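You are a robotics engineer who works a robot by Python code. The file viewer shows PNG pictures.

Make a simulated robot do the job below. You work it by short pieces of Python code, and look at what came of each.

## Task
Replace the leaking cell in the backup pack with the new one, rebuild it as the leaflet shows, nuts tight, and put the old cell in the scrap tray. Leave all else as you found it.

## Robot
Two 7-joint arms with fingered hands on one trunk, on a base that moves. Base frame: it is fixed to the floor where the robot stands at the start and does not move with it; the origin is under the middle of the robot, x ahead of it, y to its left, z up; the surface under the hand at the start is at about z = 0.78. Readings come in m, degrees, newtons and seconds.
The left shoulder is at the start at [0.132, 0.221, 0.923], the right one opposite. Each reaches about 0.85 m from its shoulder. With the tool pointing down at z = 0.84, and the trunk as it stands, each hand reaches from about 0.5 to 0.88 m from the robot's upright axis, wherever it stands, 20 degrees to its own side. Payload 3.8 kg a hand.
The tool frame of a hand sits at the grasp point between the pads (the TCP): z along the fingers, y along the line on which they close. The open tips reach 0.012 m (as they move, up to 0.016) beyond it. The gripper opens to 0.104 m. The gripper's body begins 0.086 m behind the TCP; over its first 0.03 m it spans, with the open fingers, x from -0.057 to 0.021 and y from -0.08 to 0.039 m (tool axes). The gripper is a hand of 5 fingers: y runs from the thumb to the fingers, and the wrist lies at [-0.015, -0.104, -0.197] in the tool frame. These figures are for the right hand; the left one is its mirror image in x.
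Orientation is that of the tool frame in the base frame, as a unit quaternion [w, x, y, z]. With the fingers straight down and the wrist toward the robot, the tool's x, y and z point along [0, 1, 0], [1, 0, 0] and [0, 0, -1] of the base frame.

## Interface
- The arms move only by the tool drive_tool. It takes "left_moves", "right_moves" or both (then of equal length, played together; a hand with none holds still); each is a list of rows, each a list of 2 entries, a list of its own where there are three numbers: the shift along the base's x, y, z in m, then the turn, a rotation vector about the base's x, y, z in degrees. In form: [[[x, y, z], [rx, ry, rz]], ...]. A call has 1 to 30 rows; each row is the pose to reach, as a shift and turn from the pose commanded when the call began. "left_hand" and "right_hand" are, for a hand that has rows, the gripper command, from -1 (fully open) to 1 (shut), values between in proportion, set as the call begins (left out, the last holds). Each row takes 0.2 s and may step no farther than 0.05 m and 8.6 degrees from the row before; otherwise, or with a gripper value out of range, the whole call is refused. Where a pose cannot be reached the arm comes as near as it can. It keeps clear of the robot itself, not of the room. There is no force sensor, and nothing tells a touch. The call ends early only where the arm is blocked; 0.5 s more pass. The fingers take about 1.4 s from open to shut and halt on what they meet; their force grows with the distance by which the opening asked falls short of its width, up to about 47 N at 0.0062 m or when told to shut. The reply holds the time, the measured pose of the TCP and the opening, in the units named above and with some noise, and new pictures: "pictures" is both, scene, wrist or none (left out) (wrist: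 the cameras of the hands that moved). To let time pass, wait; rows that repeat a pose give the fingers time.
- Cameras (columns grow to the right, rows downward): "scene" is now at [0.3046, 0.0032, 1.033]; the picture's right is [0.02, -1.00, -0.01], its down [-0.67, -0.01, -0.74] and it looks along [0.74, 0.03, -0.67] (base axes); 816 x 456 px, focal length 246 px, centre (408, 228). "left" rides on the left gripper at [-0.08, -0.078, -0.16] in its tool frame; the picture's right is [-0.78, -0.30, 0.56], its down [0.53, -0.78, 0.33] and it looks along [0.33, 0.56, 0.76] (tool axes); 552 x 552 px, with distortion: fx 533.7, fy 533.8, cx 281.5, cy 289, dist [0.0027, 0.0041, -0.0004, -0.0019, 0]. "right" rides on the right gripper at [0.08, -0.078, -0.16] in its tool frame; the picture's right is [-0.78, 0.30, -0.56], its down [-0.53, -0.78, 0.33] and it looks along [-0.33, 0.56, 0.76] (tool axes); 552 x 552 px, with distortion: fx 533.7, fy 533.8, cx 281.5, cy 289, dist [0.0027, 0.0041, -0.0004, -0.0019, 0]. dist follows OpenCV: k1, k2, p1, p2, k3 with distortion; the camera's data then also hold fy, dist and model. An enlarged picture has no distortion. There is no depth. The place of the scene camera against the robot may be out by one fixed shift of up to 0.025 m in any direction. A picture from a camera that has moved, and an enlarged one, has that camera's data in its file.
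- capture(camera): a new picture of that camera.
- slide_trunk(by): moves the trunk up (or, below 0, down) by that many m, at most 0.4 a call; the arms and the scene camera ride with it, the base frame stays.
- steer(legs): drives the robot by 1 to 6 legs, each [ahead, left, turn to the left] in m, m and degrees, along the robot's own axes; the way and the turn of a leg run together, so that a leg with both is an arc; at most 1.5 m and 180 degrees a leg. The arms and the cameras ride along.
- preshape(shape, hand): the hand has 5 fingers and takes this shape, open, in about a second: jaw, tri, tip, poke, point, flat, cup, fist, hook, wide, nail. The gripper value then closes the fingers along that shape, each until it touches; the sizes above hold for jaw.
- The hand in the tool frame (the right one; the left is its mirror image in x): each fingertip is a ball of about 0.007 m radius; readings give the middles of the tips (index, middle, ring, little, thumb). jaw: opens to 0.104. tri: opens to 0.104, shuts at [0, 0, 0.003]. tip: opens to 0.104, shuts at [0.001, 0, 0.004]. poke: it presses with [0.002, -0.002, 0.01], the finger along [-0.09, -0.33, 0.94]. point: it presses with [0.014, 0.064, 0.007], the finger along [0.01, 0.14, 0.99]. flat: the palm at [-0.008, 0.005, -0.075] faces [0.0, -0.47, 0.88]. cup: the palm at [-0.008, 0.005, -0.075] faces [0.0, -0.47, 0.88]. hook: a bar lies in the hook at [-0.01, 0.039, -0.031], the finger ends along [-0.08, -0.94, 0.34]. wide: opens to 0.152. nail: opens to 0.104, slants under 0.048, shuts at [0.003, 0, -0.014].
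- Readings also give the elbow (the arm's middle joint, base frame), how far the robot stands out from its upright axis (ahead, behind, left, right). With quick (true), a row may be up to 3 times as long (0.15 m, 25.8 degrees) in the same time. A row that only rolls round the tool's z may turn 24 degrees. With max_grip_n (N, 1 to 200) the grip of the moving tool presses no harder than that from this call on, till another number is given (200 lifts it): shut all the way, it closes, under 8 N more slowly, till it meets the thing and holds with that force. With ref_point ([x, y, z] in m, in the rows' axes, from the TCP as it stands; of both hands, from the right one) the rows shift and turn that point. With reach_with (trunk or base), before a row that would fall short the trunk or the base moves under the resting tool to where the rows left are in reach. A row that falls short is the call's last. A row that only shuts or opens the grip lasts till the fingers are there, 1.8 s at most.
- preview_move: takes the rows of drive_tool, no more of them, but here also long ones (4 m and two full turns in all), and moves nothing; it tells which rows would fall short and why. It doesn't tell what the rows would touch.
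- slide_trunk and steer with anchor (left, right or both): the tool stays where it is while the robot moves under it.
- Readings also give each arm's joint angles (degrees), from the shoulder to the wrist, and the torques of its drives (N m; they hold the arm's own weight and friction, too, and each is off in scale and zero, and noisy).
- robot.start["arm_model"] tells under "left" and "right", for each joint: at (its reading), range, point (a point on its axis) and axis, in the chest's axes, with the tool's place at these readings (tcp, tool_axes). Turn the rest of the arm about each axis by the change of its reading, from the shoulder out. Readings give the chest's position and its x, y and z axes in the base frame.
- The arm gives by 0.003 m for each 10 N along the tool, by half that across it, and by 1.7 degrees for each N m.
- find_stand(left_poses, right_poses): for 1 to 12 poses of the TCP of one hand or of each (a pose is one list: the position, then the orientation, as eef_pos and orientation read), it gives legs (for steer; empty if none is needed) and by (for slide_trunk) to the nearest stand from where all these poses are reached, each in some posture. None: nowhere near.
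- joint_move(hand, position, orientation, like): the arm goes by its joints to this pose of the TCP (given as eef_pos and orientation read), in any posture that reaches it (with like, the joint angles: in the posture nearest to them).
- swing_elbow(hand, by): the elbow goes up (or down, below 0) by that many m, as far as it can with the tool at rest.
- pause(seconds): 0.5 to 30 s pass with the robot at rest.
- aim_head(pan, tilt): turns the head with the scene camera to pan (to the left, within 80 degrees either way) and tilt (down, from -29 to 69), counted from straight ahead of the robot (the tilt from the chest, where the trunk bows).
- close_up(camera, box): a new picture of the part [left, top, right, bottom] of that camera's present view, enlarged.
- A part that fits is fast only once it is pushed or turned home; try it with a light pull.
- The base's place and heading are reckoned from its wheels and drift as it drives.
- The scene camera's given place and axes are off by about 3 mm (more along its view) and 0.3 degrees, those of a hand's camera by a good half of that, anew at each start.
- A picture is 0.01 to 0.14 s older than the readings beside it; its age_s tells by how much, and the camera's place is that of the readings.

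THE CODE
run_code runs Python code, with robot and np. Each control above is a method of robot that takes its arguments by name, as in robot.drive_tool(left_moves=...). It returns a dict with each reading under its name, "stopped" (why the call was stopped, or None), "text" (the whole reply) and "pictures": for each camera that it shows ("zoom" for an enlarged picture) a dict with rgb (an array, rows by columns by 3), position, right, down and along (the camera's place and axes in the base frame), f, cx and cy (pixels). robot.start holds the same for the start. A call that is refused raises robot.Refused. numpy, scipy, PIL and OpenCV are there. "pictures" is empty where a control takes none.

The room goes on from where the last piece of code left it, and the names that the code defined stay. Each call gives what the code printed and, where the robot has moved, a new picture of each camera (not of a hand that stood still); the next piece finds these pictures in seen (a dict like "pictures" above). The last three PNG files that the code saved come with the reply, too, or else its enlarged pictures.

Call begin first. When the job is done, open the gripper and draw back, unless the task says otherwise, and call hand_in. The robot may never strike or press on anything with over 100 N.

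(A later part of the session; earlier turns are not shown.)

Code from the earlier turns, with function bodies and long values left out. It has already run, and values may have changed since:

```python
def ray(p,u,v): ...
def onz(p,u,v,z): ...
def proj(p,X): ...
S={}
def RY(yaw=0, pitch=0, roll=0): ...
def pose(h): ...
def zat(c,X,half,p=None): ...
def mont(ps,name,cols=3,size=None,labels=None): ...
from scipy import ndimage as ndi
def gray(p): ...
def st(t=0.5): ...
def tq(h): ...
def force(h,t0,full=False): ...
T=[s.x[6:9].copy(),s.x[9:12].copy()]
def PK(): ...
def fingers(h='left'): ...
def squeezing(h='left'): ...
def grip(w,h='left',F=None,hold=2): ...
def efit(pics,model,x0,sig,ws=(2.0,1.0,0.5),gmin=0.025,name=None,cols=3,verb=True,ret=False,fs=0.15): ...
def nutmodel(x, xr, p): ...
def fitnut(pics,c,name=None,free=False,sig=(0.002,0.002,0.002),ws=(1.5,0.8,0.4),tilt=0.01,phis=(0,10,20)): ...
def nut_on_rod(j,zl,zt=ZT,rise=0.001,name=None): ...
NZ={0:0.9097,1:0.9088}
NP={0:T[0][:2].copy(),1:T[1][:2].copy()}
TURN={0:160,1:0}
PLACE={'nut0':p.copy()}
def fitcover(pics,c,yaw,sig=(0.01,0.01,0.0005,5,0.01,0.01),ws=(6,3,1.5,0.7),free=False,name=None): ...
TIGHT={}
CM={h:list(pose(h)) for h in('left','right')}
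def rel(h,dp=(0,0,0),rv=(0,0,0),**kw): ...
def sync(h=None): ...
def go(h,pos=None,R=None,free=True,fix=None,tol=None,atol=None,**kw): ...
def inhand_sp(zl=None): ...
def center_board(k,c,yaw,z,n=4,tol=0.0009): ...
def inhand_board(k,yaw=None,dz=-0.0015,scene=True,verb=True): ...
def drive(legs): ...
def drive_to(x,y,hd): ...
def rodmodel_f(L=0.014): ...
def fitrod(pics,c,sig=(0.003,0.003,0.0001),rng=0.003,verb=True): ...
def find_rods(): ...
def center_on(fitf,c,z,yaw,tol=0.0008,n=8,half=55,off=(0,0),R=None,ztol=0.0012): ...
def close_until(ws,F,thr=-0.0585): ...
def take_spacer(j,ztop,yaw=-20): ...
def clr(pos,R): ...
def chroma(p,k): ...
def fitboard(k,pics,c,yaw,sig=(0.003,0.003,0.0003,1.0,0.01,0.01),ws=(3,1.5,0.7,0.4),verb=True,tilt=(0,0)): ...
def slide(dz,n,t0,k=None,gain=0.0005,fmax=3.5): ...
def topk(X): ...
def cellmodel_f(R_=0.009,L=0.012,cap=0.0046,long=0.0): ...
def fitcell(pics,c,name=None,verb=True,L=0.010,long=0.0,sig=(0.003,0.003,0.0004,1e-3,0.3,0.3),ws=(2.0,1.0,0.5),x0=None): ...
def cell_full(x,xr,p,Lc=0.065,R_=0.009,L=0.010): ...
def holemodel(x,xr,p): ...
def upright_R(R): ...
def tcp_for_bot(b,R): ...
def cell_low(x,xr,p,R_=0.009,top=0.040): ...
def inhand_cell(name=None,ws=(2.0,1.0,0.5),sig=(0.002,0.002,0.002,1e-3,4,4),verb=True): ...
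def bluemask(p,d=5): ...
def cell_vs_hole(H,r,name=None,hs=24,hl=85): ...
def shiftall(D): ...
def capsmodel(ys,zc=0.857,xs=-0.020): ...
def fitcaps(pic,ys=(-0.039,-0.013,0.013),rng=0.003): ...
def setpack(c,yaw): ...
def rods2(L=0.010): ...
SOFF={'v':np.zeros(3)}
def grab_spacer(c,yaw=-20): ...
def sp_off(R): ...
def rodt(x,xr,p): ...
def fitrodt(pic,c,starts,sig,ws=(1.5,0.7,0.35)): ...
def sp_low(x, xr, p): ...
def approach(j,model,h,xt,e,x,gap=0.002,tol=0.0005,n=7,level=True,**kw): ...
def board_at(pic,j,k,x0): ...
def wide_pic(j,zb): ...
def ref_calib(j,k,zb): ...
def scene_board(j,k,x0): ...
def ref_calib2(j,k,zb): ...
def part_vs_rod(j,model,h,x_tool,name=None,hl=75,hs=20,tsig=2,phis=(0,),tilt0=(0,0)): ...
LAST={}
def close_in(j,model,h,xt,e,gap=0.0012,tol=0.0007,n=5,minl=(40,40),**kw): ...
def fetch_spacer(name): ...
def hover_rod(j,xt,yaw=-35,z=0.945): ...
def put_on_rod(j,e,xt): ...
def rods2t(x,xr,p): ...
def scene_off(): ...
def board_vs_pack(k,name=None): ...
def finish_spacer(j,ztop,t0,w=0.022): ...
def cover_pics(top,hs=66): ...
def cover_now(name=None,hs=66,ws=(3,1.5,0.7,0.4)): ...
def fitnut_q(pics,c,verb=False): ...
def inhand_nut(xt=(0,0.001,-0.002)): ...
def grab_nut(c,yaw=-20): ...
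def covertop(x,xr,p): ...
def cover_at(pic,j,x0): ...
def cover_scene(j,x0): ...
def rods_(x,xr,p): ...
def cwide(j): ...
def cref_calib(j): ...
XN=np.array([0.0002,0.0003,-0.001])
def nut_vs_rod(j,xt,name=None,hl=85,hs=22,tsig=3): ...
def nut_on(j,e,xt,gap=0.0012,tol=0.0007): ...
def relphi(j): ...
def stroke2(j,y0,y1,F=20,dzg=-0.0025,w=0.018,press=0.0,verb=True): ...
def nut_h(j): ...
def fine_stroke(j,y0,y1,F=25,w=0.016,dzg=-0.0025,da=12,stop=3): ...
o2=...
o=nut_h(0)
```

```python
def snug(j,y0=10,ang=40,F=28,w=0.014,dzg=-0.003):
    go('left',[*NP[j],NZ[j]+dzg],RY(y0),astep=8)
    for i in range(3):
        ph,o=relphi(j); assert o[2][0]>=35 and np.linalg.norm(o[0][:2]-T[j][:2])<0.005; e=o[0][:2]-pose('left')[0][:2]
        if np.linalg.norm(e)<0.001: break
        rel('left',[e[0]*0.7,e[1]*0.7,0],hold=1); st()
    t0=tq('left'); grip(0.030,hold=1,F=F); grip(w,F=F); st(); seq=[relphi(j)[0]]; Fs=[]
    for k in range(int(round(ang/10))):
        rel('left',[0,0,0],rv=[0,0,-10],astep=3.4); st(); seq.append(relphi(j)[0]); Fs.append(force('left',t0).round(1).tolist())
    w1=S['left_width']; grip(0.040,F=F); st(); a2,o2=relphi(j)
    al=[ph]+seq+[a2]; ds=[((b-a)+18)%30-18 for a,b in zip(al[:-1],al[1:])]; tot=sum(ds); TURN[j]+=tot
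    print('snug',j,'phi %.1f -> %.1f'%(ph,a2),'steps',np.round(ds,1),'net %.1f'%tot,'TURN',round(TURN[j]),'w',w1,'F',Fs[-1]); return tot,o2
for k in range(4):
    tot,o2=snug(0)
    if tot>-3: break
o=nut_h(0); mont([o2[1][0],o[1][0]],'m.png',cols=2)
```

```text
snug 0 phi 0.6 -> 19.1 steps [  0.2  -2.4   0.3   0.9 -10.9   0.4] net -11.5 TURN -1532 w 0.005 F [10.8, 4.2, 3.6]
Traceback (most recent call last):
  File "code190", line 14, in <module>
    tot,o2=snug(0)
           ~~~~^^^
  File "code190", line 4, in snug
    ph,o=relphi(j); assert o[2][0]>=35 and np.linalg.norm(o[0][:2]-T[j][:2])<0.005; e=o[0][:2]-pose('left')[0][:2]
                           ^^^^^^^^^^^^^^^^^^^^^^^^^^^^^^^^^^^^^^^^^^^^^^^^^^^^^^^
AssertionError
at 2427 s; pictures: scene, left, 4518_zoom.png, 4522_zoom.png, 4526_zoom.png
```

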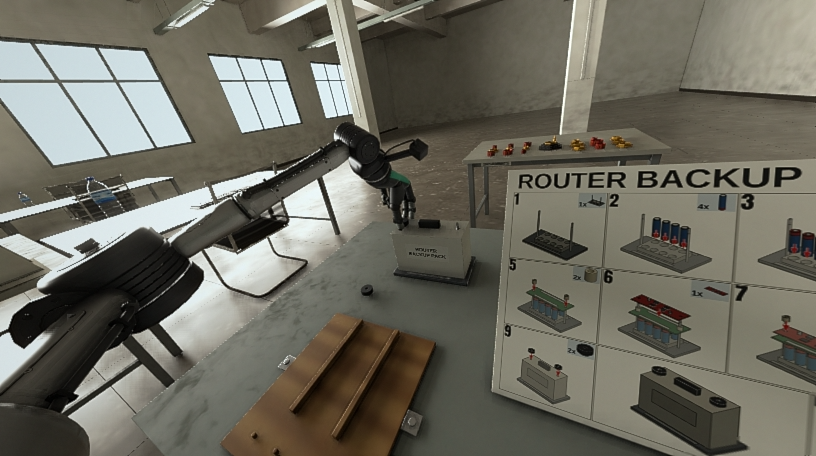

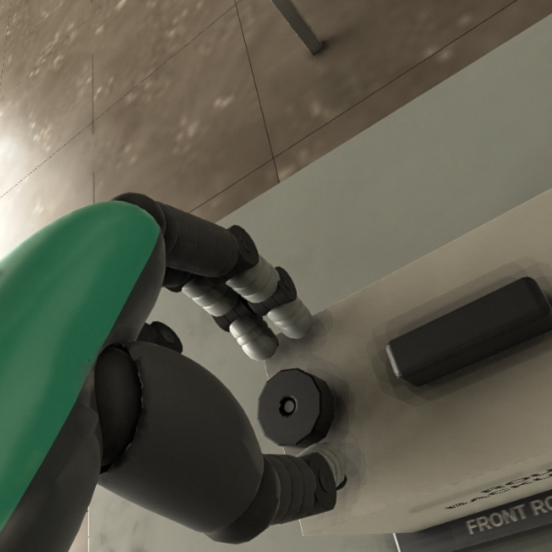

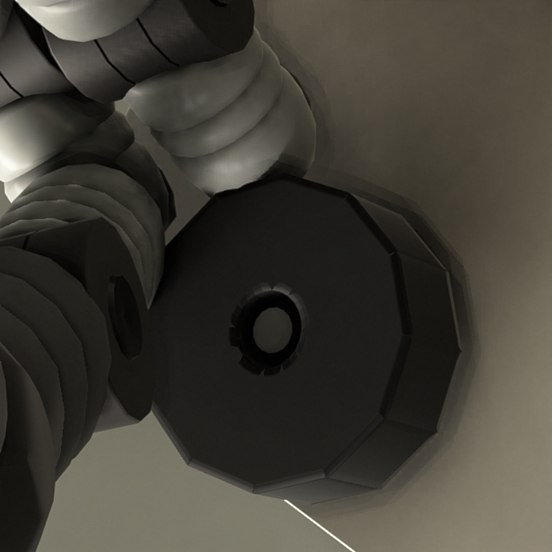

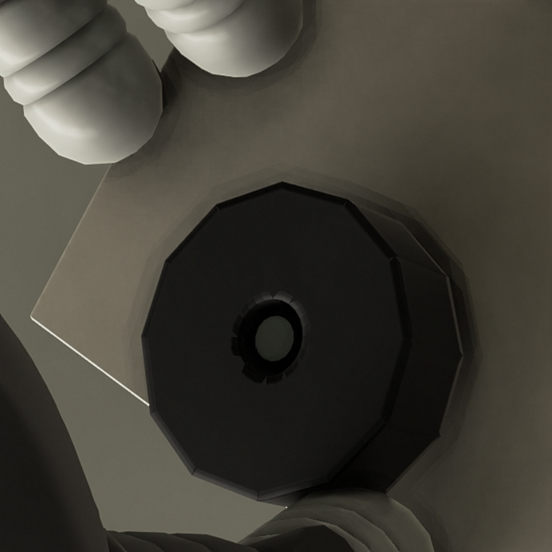

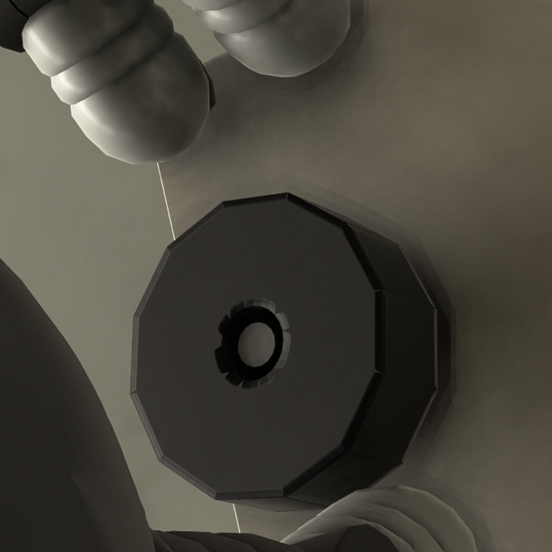

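```python
rel('left',[0,0,0.03],step=0.006); go('left',[0.83,0.35,0.975],RY(-15),step=0.02); grip(0.074,F=15); st()
c_,y_=PK(); zs=zat('scene',c_-[0,0,0.055],66); zs['position']=np.array(zs['position'])-SOFF['v']; zl=zat('left',c_-[0,0,0.015],200)
x=fitcover([zl,zs],[c_[0]-0.003,c_[1]+0.002,0.8928],y_+1.5,sig=(0.008,0.008,0.002,4,0.3,0.3),ws=(8,4,2,1,0.5),name='m.png')
print(c_,y_)
print(type(TIGHT),TIGHT.keys() if hasattr(TIGHT,'keys') else len(TIGHT))
```

```text
fit [ 0.8483  0.3271  0.8929  4.5817 -0.0542  0.0279] inliers [66, 91] of [132, 162]
[0.8523 0.3249 0.9073] 3.550000000000013
<class 'dict'> dict_keys([1])
at 2432 s; pictures: scene, left, m.png
```

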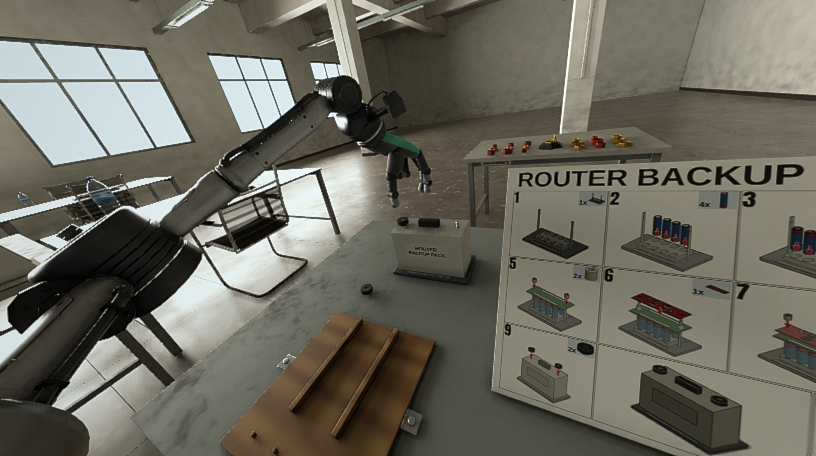

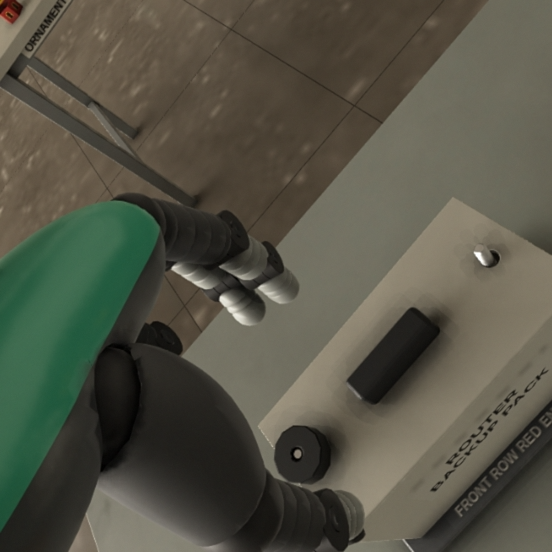

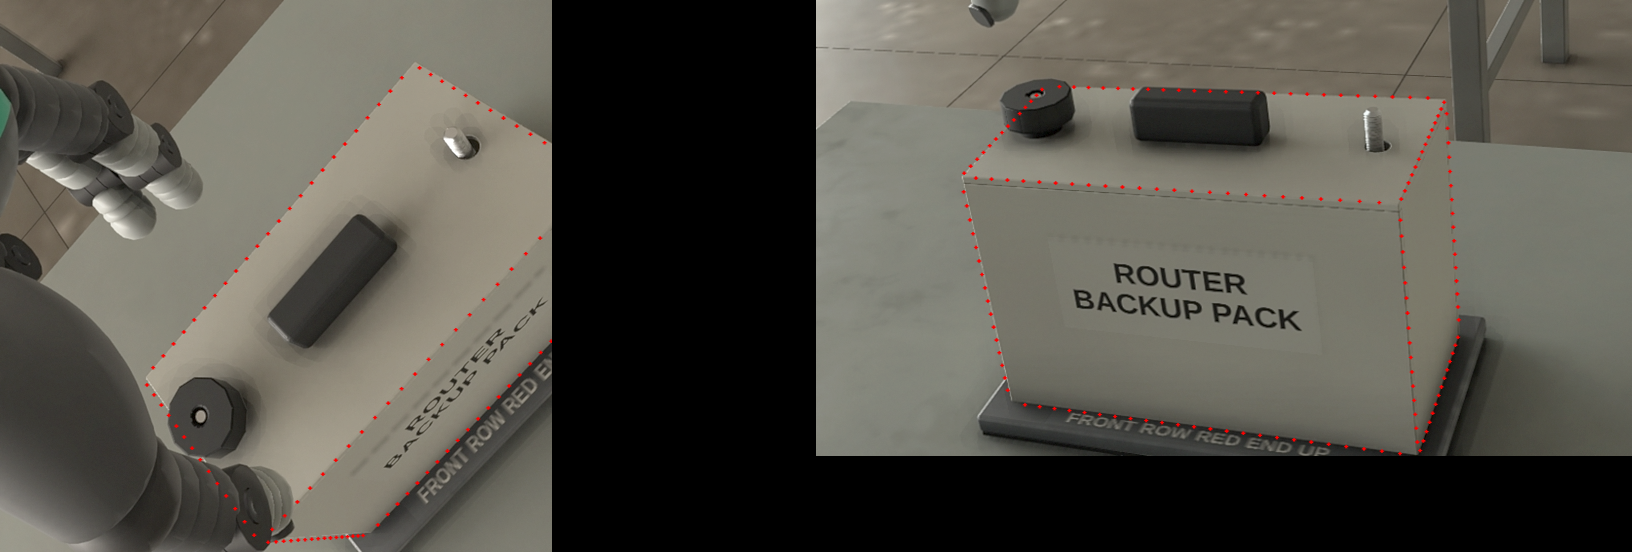

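```python
setpack(x[:3]+[0.0005,0.0005,0],x[3])
zl=zat('left',T[1]-[0,0,0.004],46); o=fitrod([zl],T[1]); T[1][:2]=o[0][:2]
zl=zat('left',T[0],60); tp,o=nut_on_rod(0,zl,rise=0.0015); print(tp,o[0][:3]-tp); T[0][:2]=tp[:2]; NP[0]=tp[:2].copy(); print(np.linalg.norm(T[0]-T[1]),PK())
ref=TIGHT[1]; print(type(ref), [k for k in ref] if isinstance(ref,dict) else len(ref))
pr=ref if isinstance(ref,dict) else [r for r in ref if isinstance(r,dict)][0]
print(pr['position'],pr['along'],pr['right'],pr['f'])
mont([pr,zl],'m.png',cols=2)
```

```text
rod [0.8543 0.2623 0.9073] [49]
nut [0.8442 0.3924 0.9092] phi 2.3 tilt [-0. -0.] [] [74]
[0.8442 0.3925 0.9073] [-0.     -0.      0.0019]
0.13058551894815928 (array([0.8493, 0.3274, 0.9073]), np.float64(4.4352395962002245))
<class 'tuple'> 3
[0.7077 0.246  1.1008] [ 0.7264  0.0871 -0.6818] [-0.4745 -0.6541 -0.5891] 3197.2
at 2432 s; pictures: m.png
```

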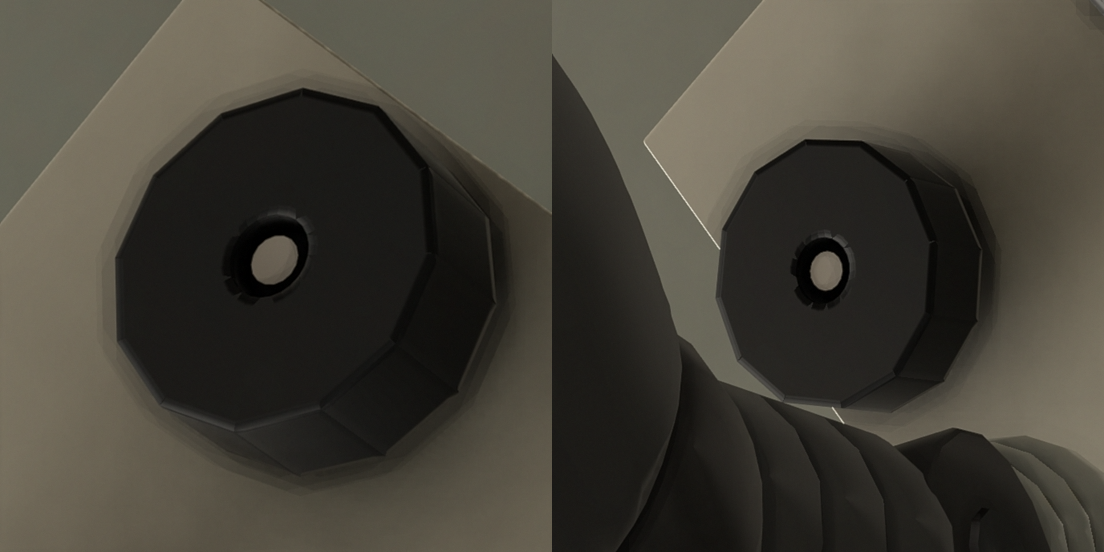

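```python
NZ[0]=0.9088
def snug(j,y0=10,ang=24,F=25,w=0.018,dzg=-0.003,da=8):
    go('left',[*NP[j],NZ[j]+dzg],RY(y0),astep=8,step=0.006)
    for i in range(3):
        ph,o=relphi(j); assert o[2][0]>=35 and np.linalg.norm(o[0][:2]-NP[j])<0.006; e=o[0][:2]-pose('left')[0][:2]
        if np.linalg.norm(e)<0.001: break
        rel('left',[e[0]*0.7,e[1]*0.7,0],hold=1); st()
    t0=tq('left'); grip(0.030,hold=1,F=F); grip(w,F=F); st(); seq=[relphi(j)[0]]; Fs=[]; fs=[fingers()]
    for k in range(int(round(ang/da))):
        rel('left',[0,0,0],rv=[0,0,-da],astep=2.7); st(); seq.append(relphi(j)[0]); Fv=force('left',t0); Fs.append(Fv.round(1).tolist()); fs.append(fingers())
        if np.linalg.norm(Fv)>7 or S['left_width']<0.015: break
    w1=S['left_width']; grip(0.040,F=F); st(); a2,o2=relphi(j)
    al=[ph]+seq+[a2]; ds=[((b-a)+18)%30-18 for a,b in zip(al[:-1],al[1:])]; tot=sum(ds); TURN[j]+=tot
    print('snug',j,'y0',y0,'phi %.1f -> %.1f'%(ph,a2),'steps',np.round(ds,1),'net %.1f'%tot,'TURN',round(TURN[j]),'w',w1,'F',Fs[-1],'nut at',o2[0][:2].round(4)); print('     tips',fs[0],'->',fs[-1]); return tot,o2
grip(0.040,F=25); go('left',[*NP[0],0.93],RY(10),step=0.015)
for y0 in (10,20,0):
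    tot,o2=snug(0,y0)
```

```text
snug 0 y0 10 phi 1.2 -> 2.7 steps [ 1.3  0.3  0.2  0.3 -0.6] net 1.5 TURN -1530 w 0.019 F [0.7, 4.7, 1.3] nut at [0.8453 0.3926]
     tips [[-0.0091, 0.0161, 0.0034], [0.0082, 0.0138, 0.0037], [0.0, -0.0157, 0.0021]] -> [[-0.0089, 0.0182, 0.0043], [0.009, 0.0141, 0.0033], [-0.0014, -0.0172, 0.0033]]
snug 0 y0 20 phi 2.4 -> 2.0 steps [ 0.6 -0.8 -0.5 -1.3  1.6] net -0.4 TURN -1530 w 0.0195 F [1.1, 5.4, 0.9] nut at [0.8439 0.3914]
     tips [[-0.008, 0.016, 0.0036], [0.0093, 0.016, 0.0034], [-0.0005, -0.0185, 0.0023]] -> [[-0.0077, 0.0184, 0.0035], [0.0093, 0.0151, 0.0038], [-0.0002, -0.0168, 0.0028]]
snug 0 y0 0 phi 1.5 -> 28.8 steps [-3.   3.2  0.8 -3.7 -0. ] net -2.7 TURN -1533 w 0.0166 F [-0.3, 0.5, -0.1] nut at [0.8445 0.3926]
     tips [[-0.0094, 0.0157, 0.0041], [0.0095, 0.0163, 0.004], [0.001, -0.0157, 0.0037]] -> [[-0.009, 0.0166, 0.004], [0.0095, 0.0163, 0.004], [-0.0013, -0.017, 0.0034]]
at 2474 s; pictures: scene, left, 4623_zoom.png, 4627_zoom.png, 4631_zoom.png
```

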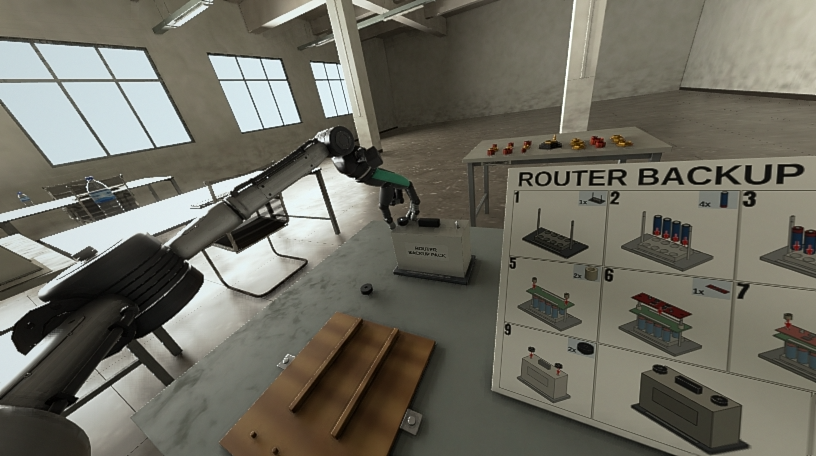

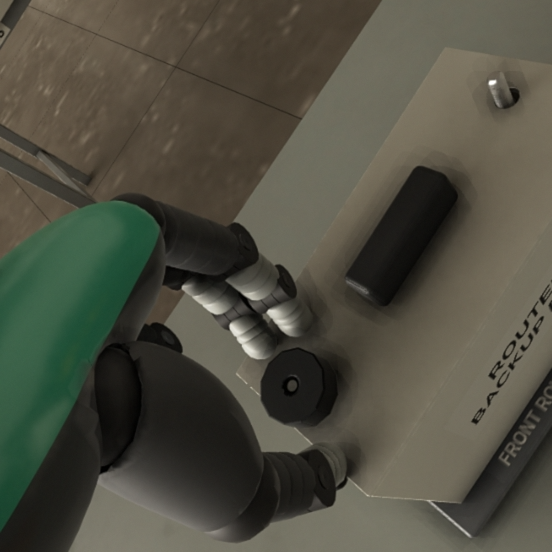

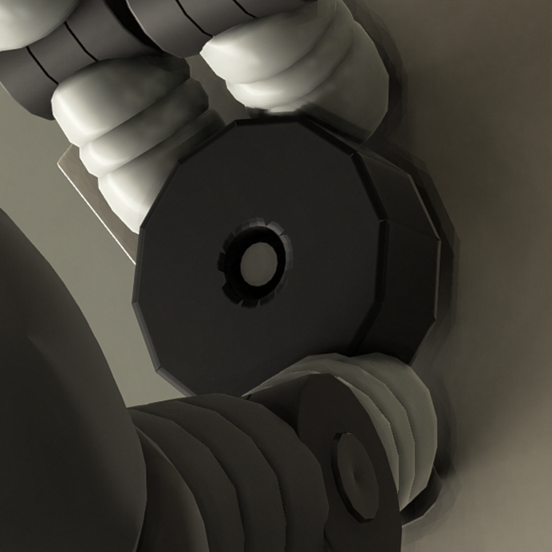

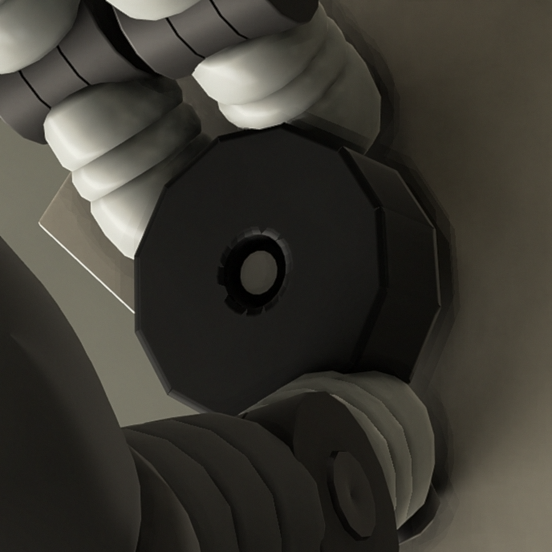

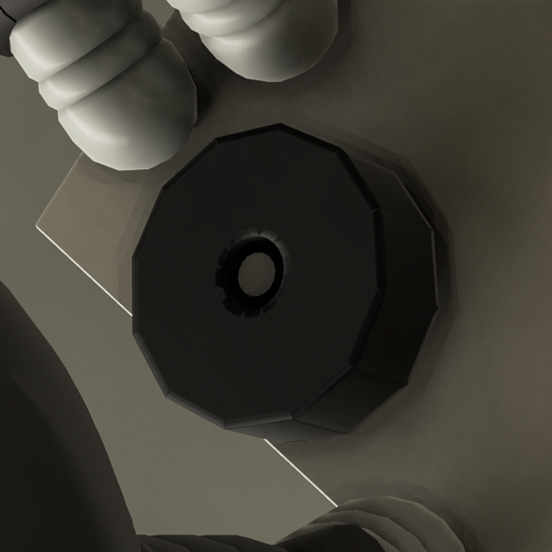

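```python
print([type(r) for r in ref]); tpr=[r for r in ref if isinstance(r,np.ndarray)]; print(tpr)
rel('left',[0,0,0.025],step=0.006)
def depthfit(z,c0,name=None):
    # nut outline + rim, then the tip disc, both at free height on one axis
    best=None
    for ph in(0,10,20):
        o=efit([z],nutmodel,[*c0,ph,0,0],[0.003,0.003,1e-5,20,0.01,0.01],ws=(3,1.5,0.7,0.3),verb=False,ret=True)
        if best is None or o[2][0]>best[2][0]: best=o
    c=best[0][:3]
    g=gray(z); u,v=proj(z,c-[0,0,0.001])[0]; s=z['f']/np.linalg.norm(c-z['position'])*0.001
    yy,xx=np.mgrid[:g.shape[0],:g.shape[1]]; near=(xx-u)**2+(yy-v)**2<(3.2*s)**2
    thr=(np.percentile(g[near],90)+np.percentile(g[near],10))/2; lab,n=ndi.label((g>thr)&near); k=np.argmax(np.bincount(lab.ravel())[1:])+1; m=lab==k
    ut,vt=xx[m].mean(),yy[m].mean(); o_,d=ray(z,ut,vt)
    # closest point of that ray to the nut's axis
    t=-((o_-c)[:2]@d[:2])/(d[:2]@d[:2]); P=o_+t*d
    print('depth mm %.2f'%((c[2]-P[2])*1000),'miss %.2f'%(np.linalg.norm((P-c)[:2])*1000),'disc r %.2f'%(np.sqrt(m.sum()/np.pi/abs(d[2]))/s),'phi %.1f'%(best[0][3]%30),best[2],'elev %.1f'%np.degrees(np.arcsin(-d[2])))
    return (c[2]-P[2]),best[1][0]
cref=onz(pr,275,258,0.9088); dref,imr=depthfit(pr,cref); dcam=np.array(pr['position'])-cref; print(dcam)
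def ref_view(j):
    R=RY(-20); tcp=np.r_[NP[j],0.9088]+dcam-R.apply([-0.08,-0.078,-0.16]); go('left',tcp,R,step=0.015); st()
    z=zat('left',np.r_[NP[j],0.9088],46); print(np.array(z['position'])-np.r_[NP[j],0.9088]); return z
z=ref_view(0); d0,im0=depthfit(z,np.r_[NP[0],0.9088])
mont([imr,im0],'m.png',cols=2)
```

```text
[<class 'dict'>, <class 'numpy.float64'>, <class 'numpy.float64'>]
[]
depth mm 1.89 miss 0.02 disc r 2.03 phi 6.7 [80] elev 51.9
[-0.15  -0.01   0.192]
[-0.1518 -0.0089  0.1974]
depth mm 1.68 miss 0.12 disc r 2.01 phi 4.0 [75] elev 52.5
at 2478 s; pictures: scene, left, m.png
```

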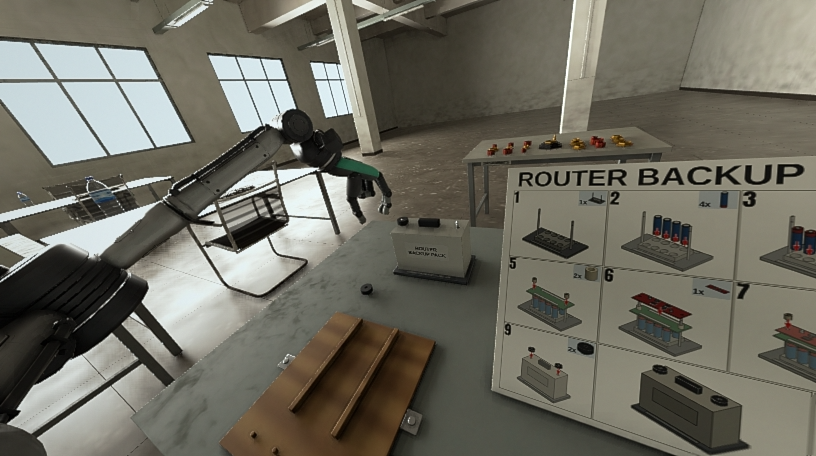

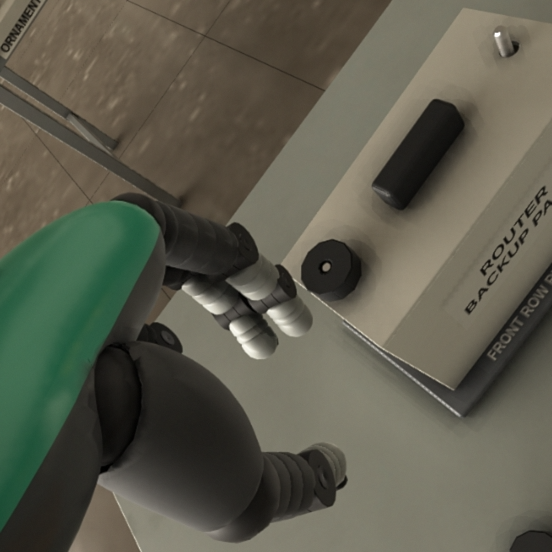

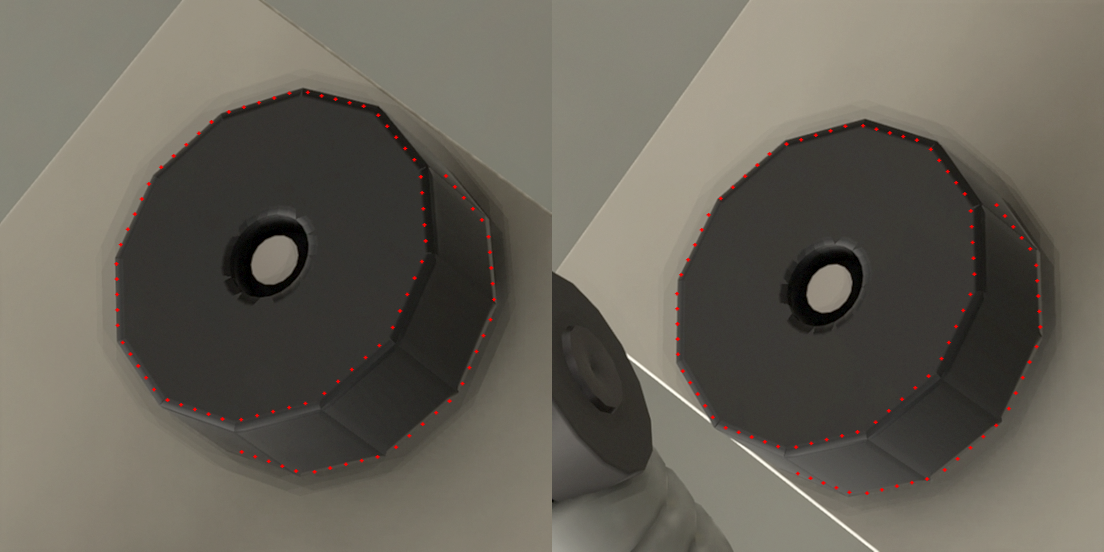

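```python
c=PLACE['nut1'].copy(); c[2]=0.796
grip(0.042,F=12)
go('left',[c[0]+0.01,c[1],0.95],RY(-20),step=0.025); go('left',[c[0],c[1],0.83],RY(-20),step=0.02)
zl=zat('left',c-[0,0,0.005],75); o=fitnut([zl],c,sig=(0.005,0.005,0.0003),ws=(5,2.5,1.2,0.6,0.4)); assert o[2][0]>60
o=grab_nut(o[0][:3]); assert o[2][0]>45 and squeezing()<-0.0585
rel('left',[0,0,0.958-CM['left'][0][2]],step=0.012)
hover_rod(1,XN,yaw=-35,z=0.958); o=inhand_nut()
mont(cref_calib(1),'r.png',cols=2)
LAST['phi_t']=None
e,x=nut_vs_rod(1,XN,'m.png',hl=100,hs=34)
```

```text
nut [0.7169 0.4373 0.796 ] phi 28.7 tilt [-0. -0.] [] [71]
   F [ 0.1  0.1 -0.2]
   e [ 0.8 -2.2  0.4] [83]   e [-1.6  0.2 -0.6] [81]   e [1.6 0.1 0.3] [77]   e [-2.4  3.5  1.5] [77]   e [-1.1 -0.8 -1.5] [75]   e [ 0.1  1.5 -0.3] [80]
   close 0.026 0.0234 [[-0.01, 0.0193, 0.0038], [0.0094, 0.0205, 0.0033], [0.0003, -0.019, 0.0032]] -0.0598
True [-0.   0.   0.3] 0.0222 [[-0.009, 0.0177, 0.0045], [0.0086, 0.0179, 0.0031], [-0.0006, -0.0175, 0.0036]] -0.0644
in hand [ 1.6  1.3 -0.8] phi 26.1 tilt [-0.7 -1.9] [71] 0.0227 -0.0644
in hand [ 2.1  0.9 -1.5] phi 13.5 tilt [2.1 1.2] [61] 0.022 -0.0644
calib wrist [-0.8  1.   0. ] [52] hole-rod [-0.3 -0.7] 4.8 [50] scene cover [-1.8 -0.6  0.3] [44] rod [-1.8 -0.8  0.4] [39]
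refs [-0.8  1.   0. ] [49] [-1.8 -0.6  0.4] [43] | bottom-tip mm [ 1.3  0.9 34.3] tilt [0.7 1.3] [65, 46] w 0.022 tcp [0.8535, 0.2624, 0.956]
at 2506 s; pictures: scene, left, r.png, m.png
```

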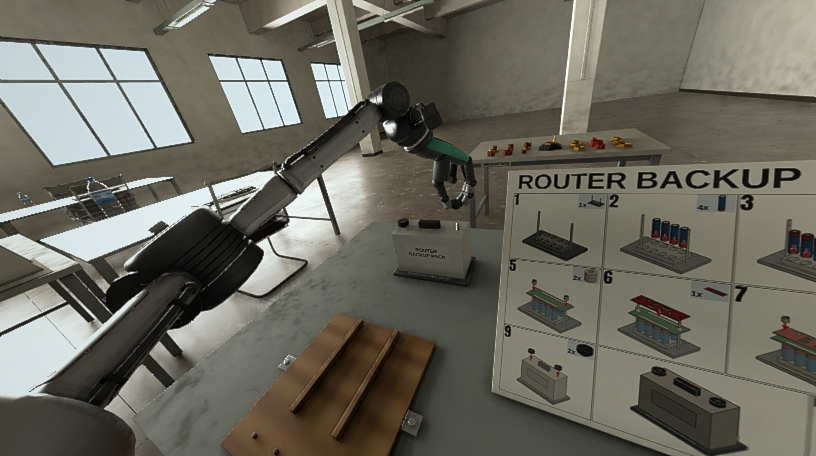

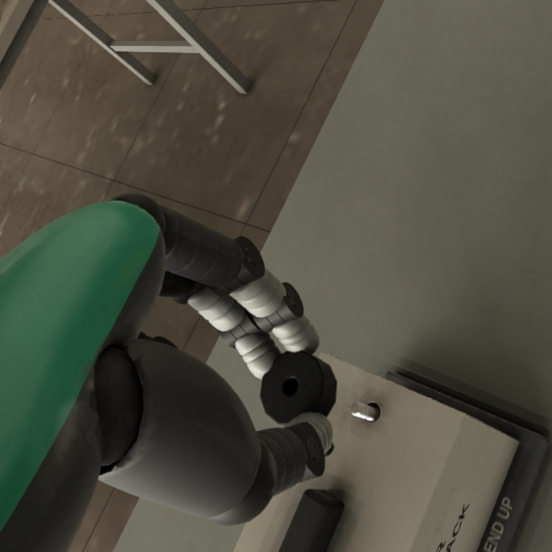

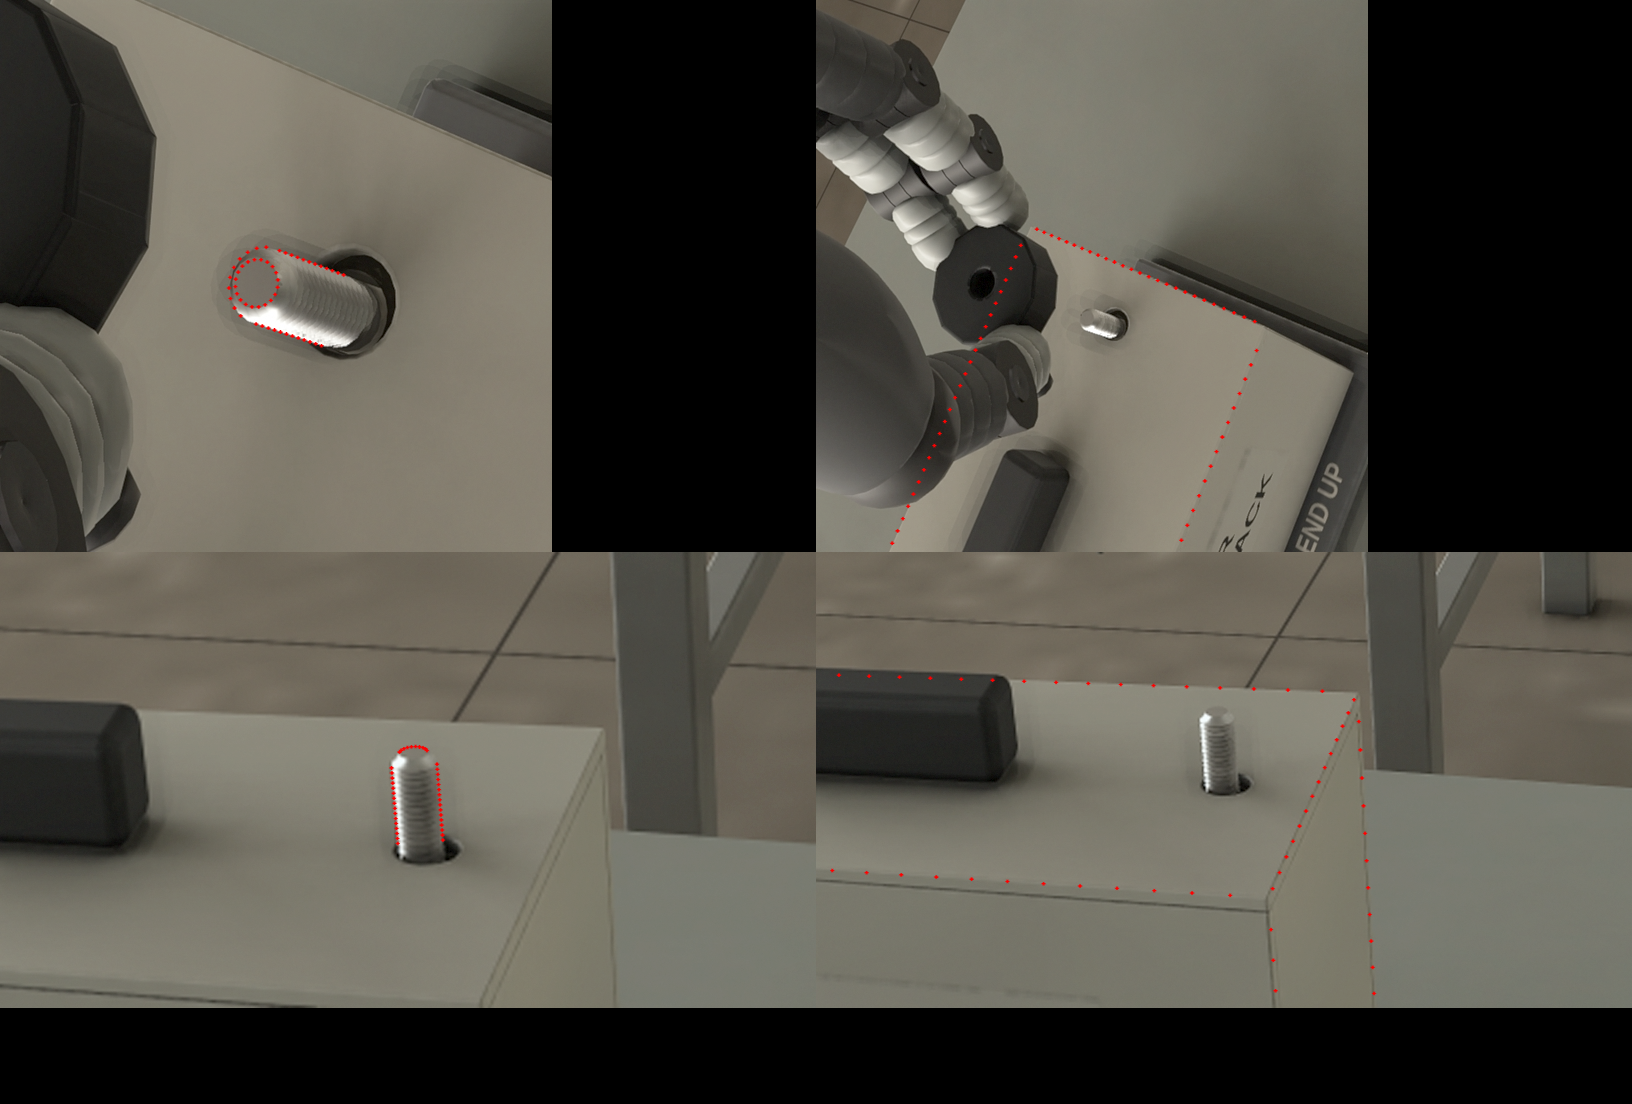

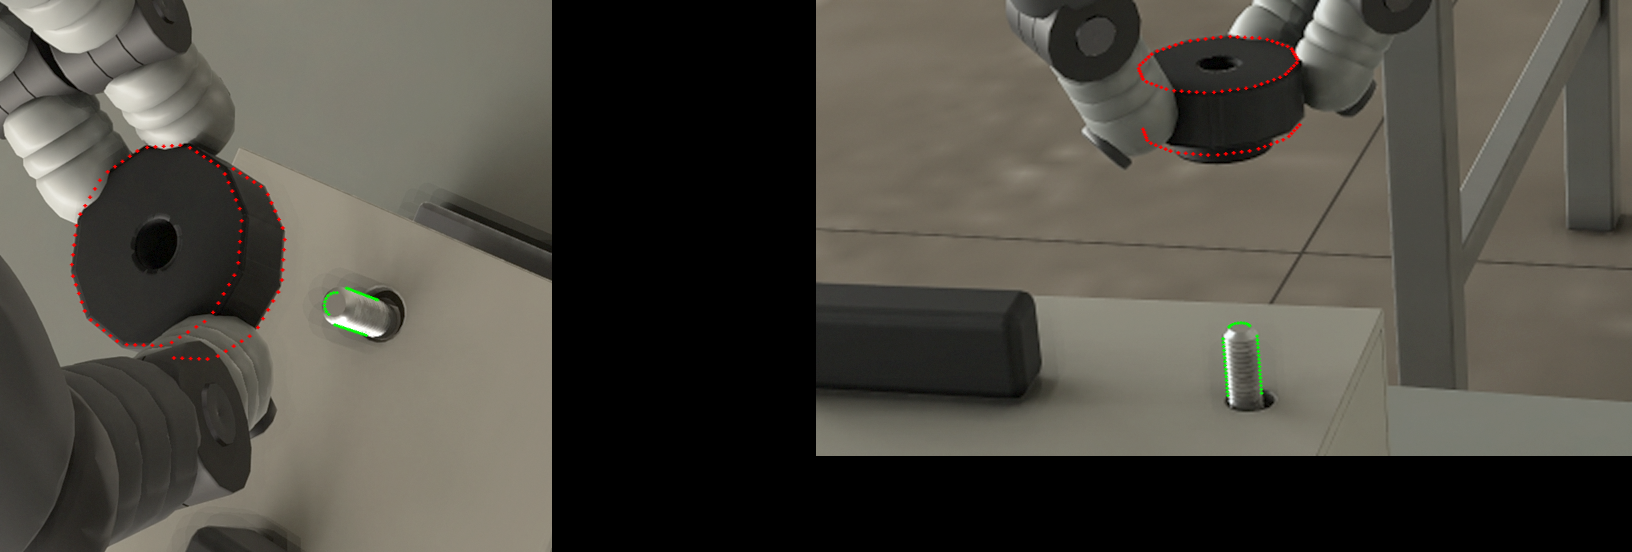

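```python
XN1=np.array([0.001,0.001,-0.0012])
rv=np.array([-x[4],-x[5],0])*0.8; b=pose('left')[1].apply(XN1)-[0,0,0.016]
rel('left',np.r_[-e[:2]*0.9,-(e[2]-0.006)]-np.cross(np.radians(rv),b),rv=rv,step=0.005,hold=1)
e,x=nut_vs_rod(1,XN1,None); assert min(LAST['inl'])>=35
e,x,t0=nut_on(1,e,XN1)
```

```text
refs [-0.3 -0.2  0. ] [45] [-1.8 -0.8  0.4] [45] | bottom-tip mm [1.4 0.2 5.6] tilt [-0.1 -0.2] [63, 47] w 0.0219 tcp [0.8534, 0.2632, 0.9276]
refs [-0.3 -0.9  0. ] [51] [-1.8 -0.8  0.3] [41] | bottom-tip mm [0.3 0.5 2.7] tilt [-0.1 -0.2] [65, 49] w 0.0219 tcp [0.8518, 0.2619, 0.926]
refs [-1.2 -0.4  0. ] [46] [-1.8 -0.9  0.5] [43] | bottom-tip mm [-0.5 -0.5  0.9] tilt [-0.  -0.2] [67, 51] w 0.0219 tcp [0.8499, 0.261, 0.9234]
[0.8517, 0.2607, 0.9226] 0.0219 [-0.3 -0.  -0.1]
[0.851, 0.262, 0.9204] 0.019 [ 0.5 -0.3  1.9]
refs [-1.1  2.1  0. ] [45] [-1.8 -0.8  0.3] [42] | bottom-tip mm [-0.7 -0.4 -0.7] tilt [ 1.3 -0.8] [60, 47] w 0.0189 tcp [0.851, 0.2619, 0.9204]
at 2513 s; pictures: scene, left, m.png, m2.png
```

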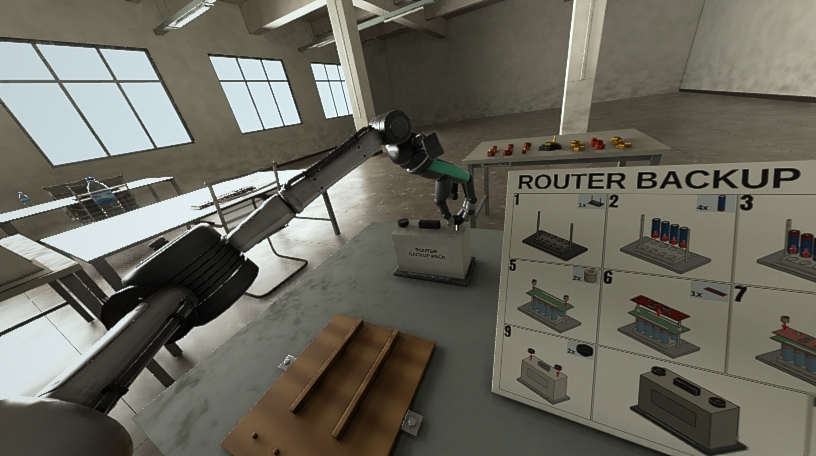

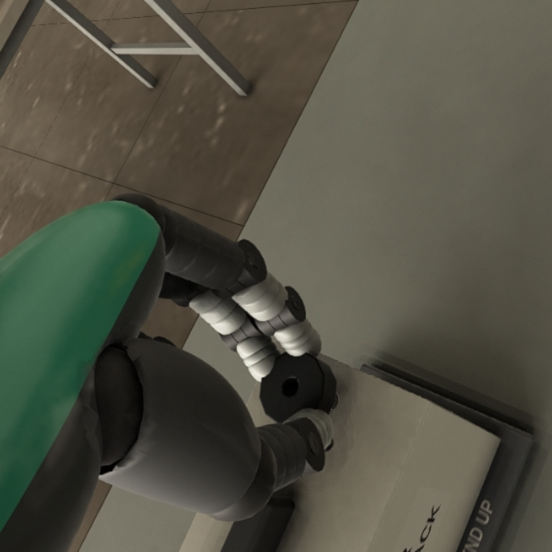

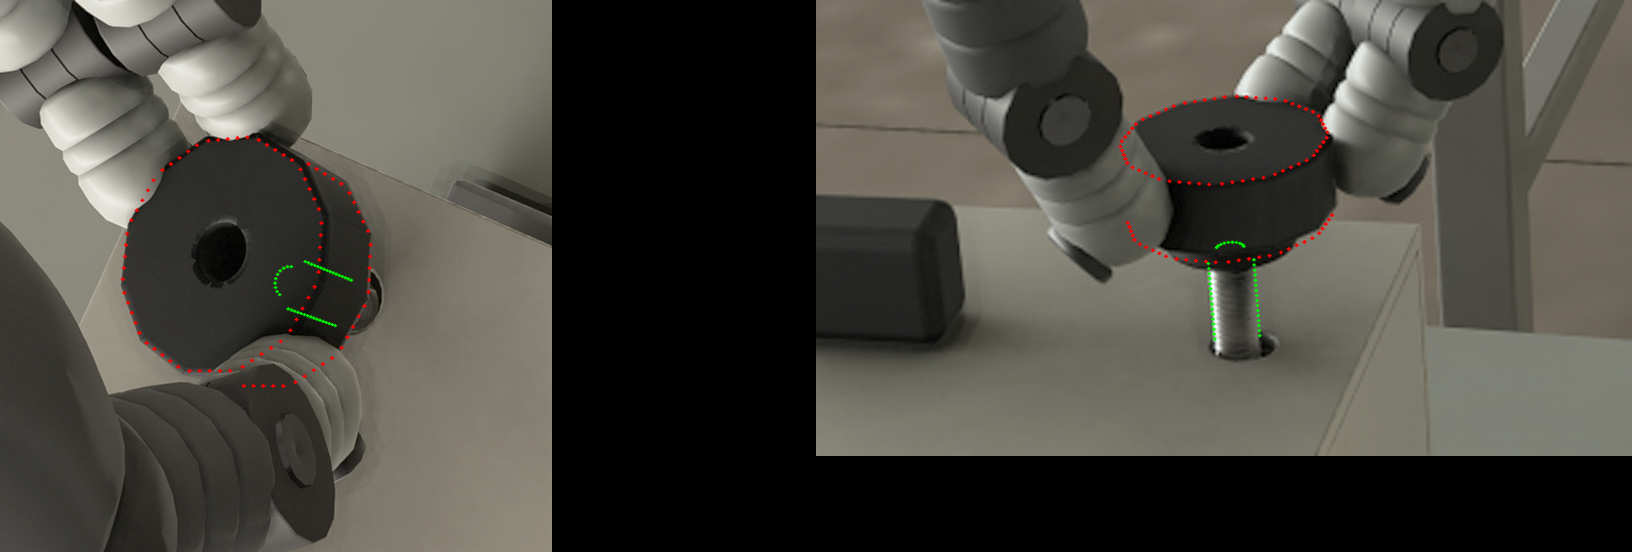

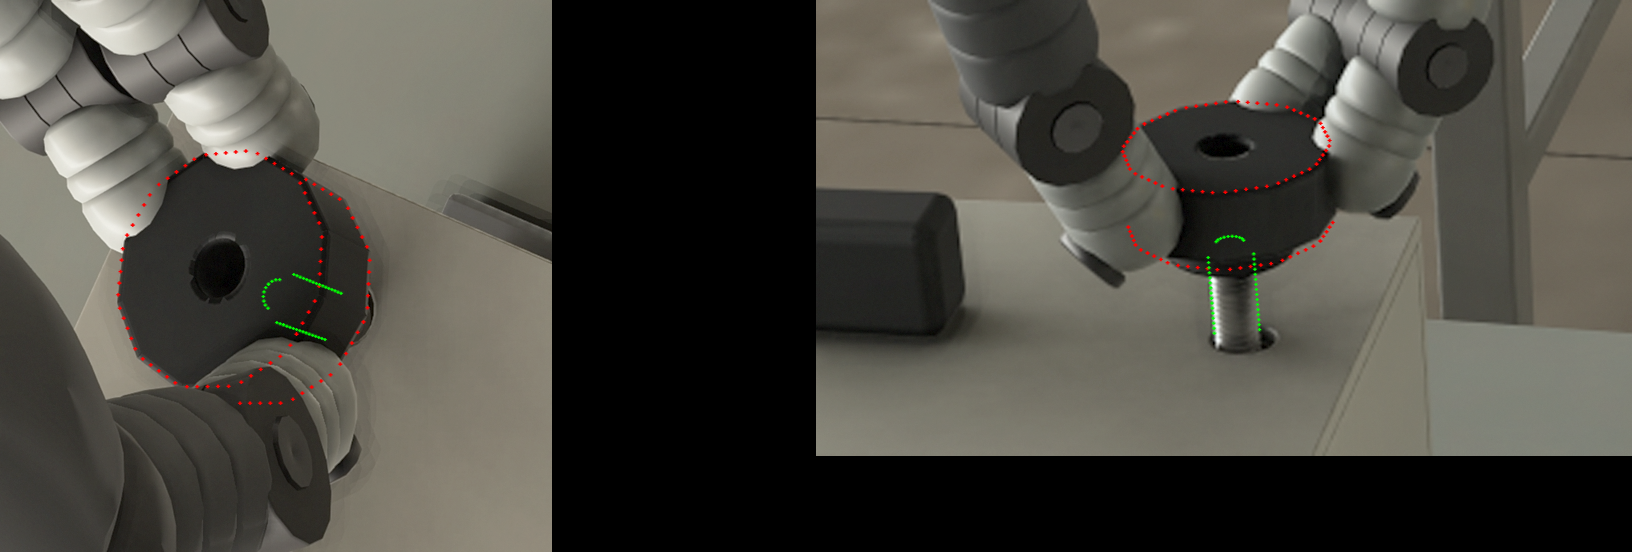

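```python
print(squeezing(),fingers())
rel('left',[0.0009,0.0005,0.0003],hold=1); F=force('left',t0); print(S['left_eef_pos'],S['left_width'],F.round(1))
e,x=nut_vs_rod(1,XN1,'m2.png')
for i in range(5):
    if e[2]<-0.004: break
    F=force('left',t0); dz=-0.0012 if F[2]<1.2 else 0
    rel('left',[-e[0]*0.8,-e[1]*0.8,dz],hold=1); F=force('left',t0); print(F.round(1),squeezing(),end=' '); e,x=nut_vs_rod(1,XN1,'m2.png')
    assert np.linalg.norm(F)<4 and np.abs(x[4:6]).max()<5
```

```text
-0.0649 [[-0.0084, 0.0162, 0.0036], [0.0079, 0.0166, 0.003], [-0.0003, -0.0164, 0.0019]]
[0.8513, 0.2625, 0.9204] 0.0189 [-0.1 -0.9  2.8]
refs [ 0.4 -0.6  0. ] [42] [-1.8 -0.8  0.2] [43] | bottom-tip mm [ 0.   0.4 -1.1] tilt [0.6 0. ] [60, 47] w 0.0189 tcp [0.8513, 0.2625, 0.9204]
[ 0.  -1.   2.7] -0.0649 refs [ 0.4 -0.6  0. ] [38] [-1.8 -0.9  0.3] [46] | bottom-tip mm [ 0.2  0.2 -1.1] tilt [ 0.1 -0.4] [59, 49] w 0.0189 tcp [0.8513, 0.2625, 0.9204]
[-0.  -1.   2.8] -0.0649 refs [ 0.3 -0.5  0. ] [42] [-1.8 -0.9  0.4] [44] | bottom-tip mm [-0.   0.4 -1.2] tilt [0.3 0.1] [46, 49] w 0.0189 tcp [0.8513, 0.2625, 0.9204]
[ 0.1 -0.7  1.5] -0.0649 refs [ 0.4 -0.5  0. ] [41] [-1.8 -0.8  0.3] [42] | bottom-tip mm [ 0.2  0.3 -1.2] tilt [ 0.6 -0. ] [52, 49] w 0.0192 tcp [0.8513, 0.2624, 0.9206]
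[-0.  -0.4  1.4] -0.0649 refs [ 0.5 -0.5  0. ] [41] [-1.8 -0.8  0.3] [41] | bottom-tip mm [ 0.1  0.3 -1.1] tilt [0.7 0.1] [50, 49] w 0.0192 tcp [0.8513, 0.2624, 0.9206]
[-0.1 -0.3  1.2] -0.0649 refs [ 0.3 -0.6  0. ] [44] [-1.8 -0.8  0.5] [45] | bottom-tip mm [ 0.7  0.5 -1.7] tilt [ 1.2 -0.1] [53, 46] w 0.0192 tcp [0.8521, 0.2618, 0.9208]
at 2519 s; pictures: scene, m2.png
```

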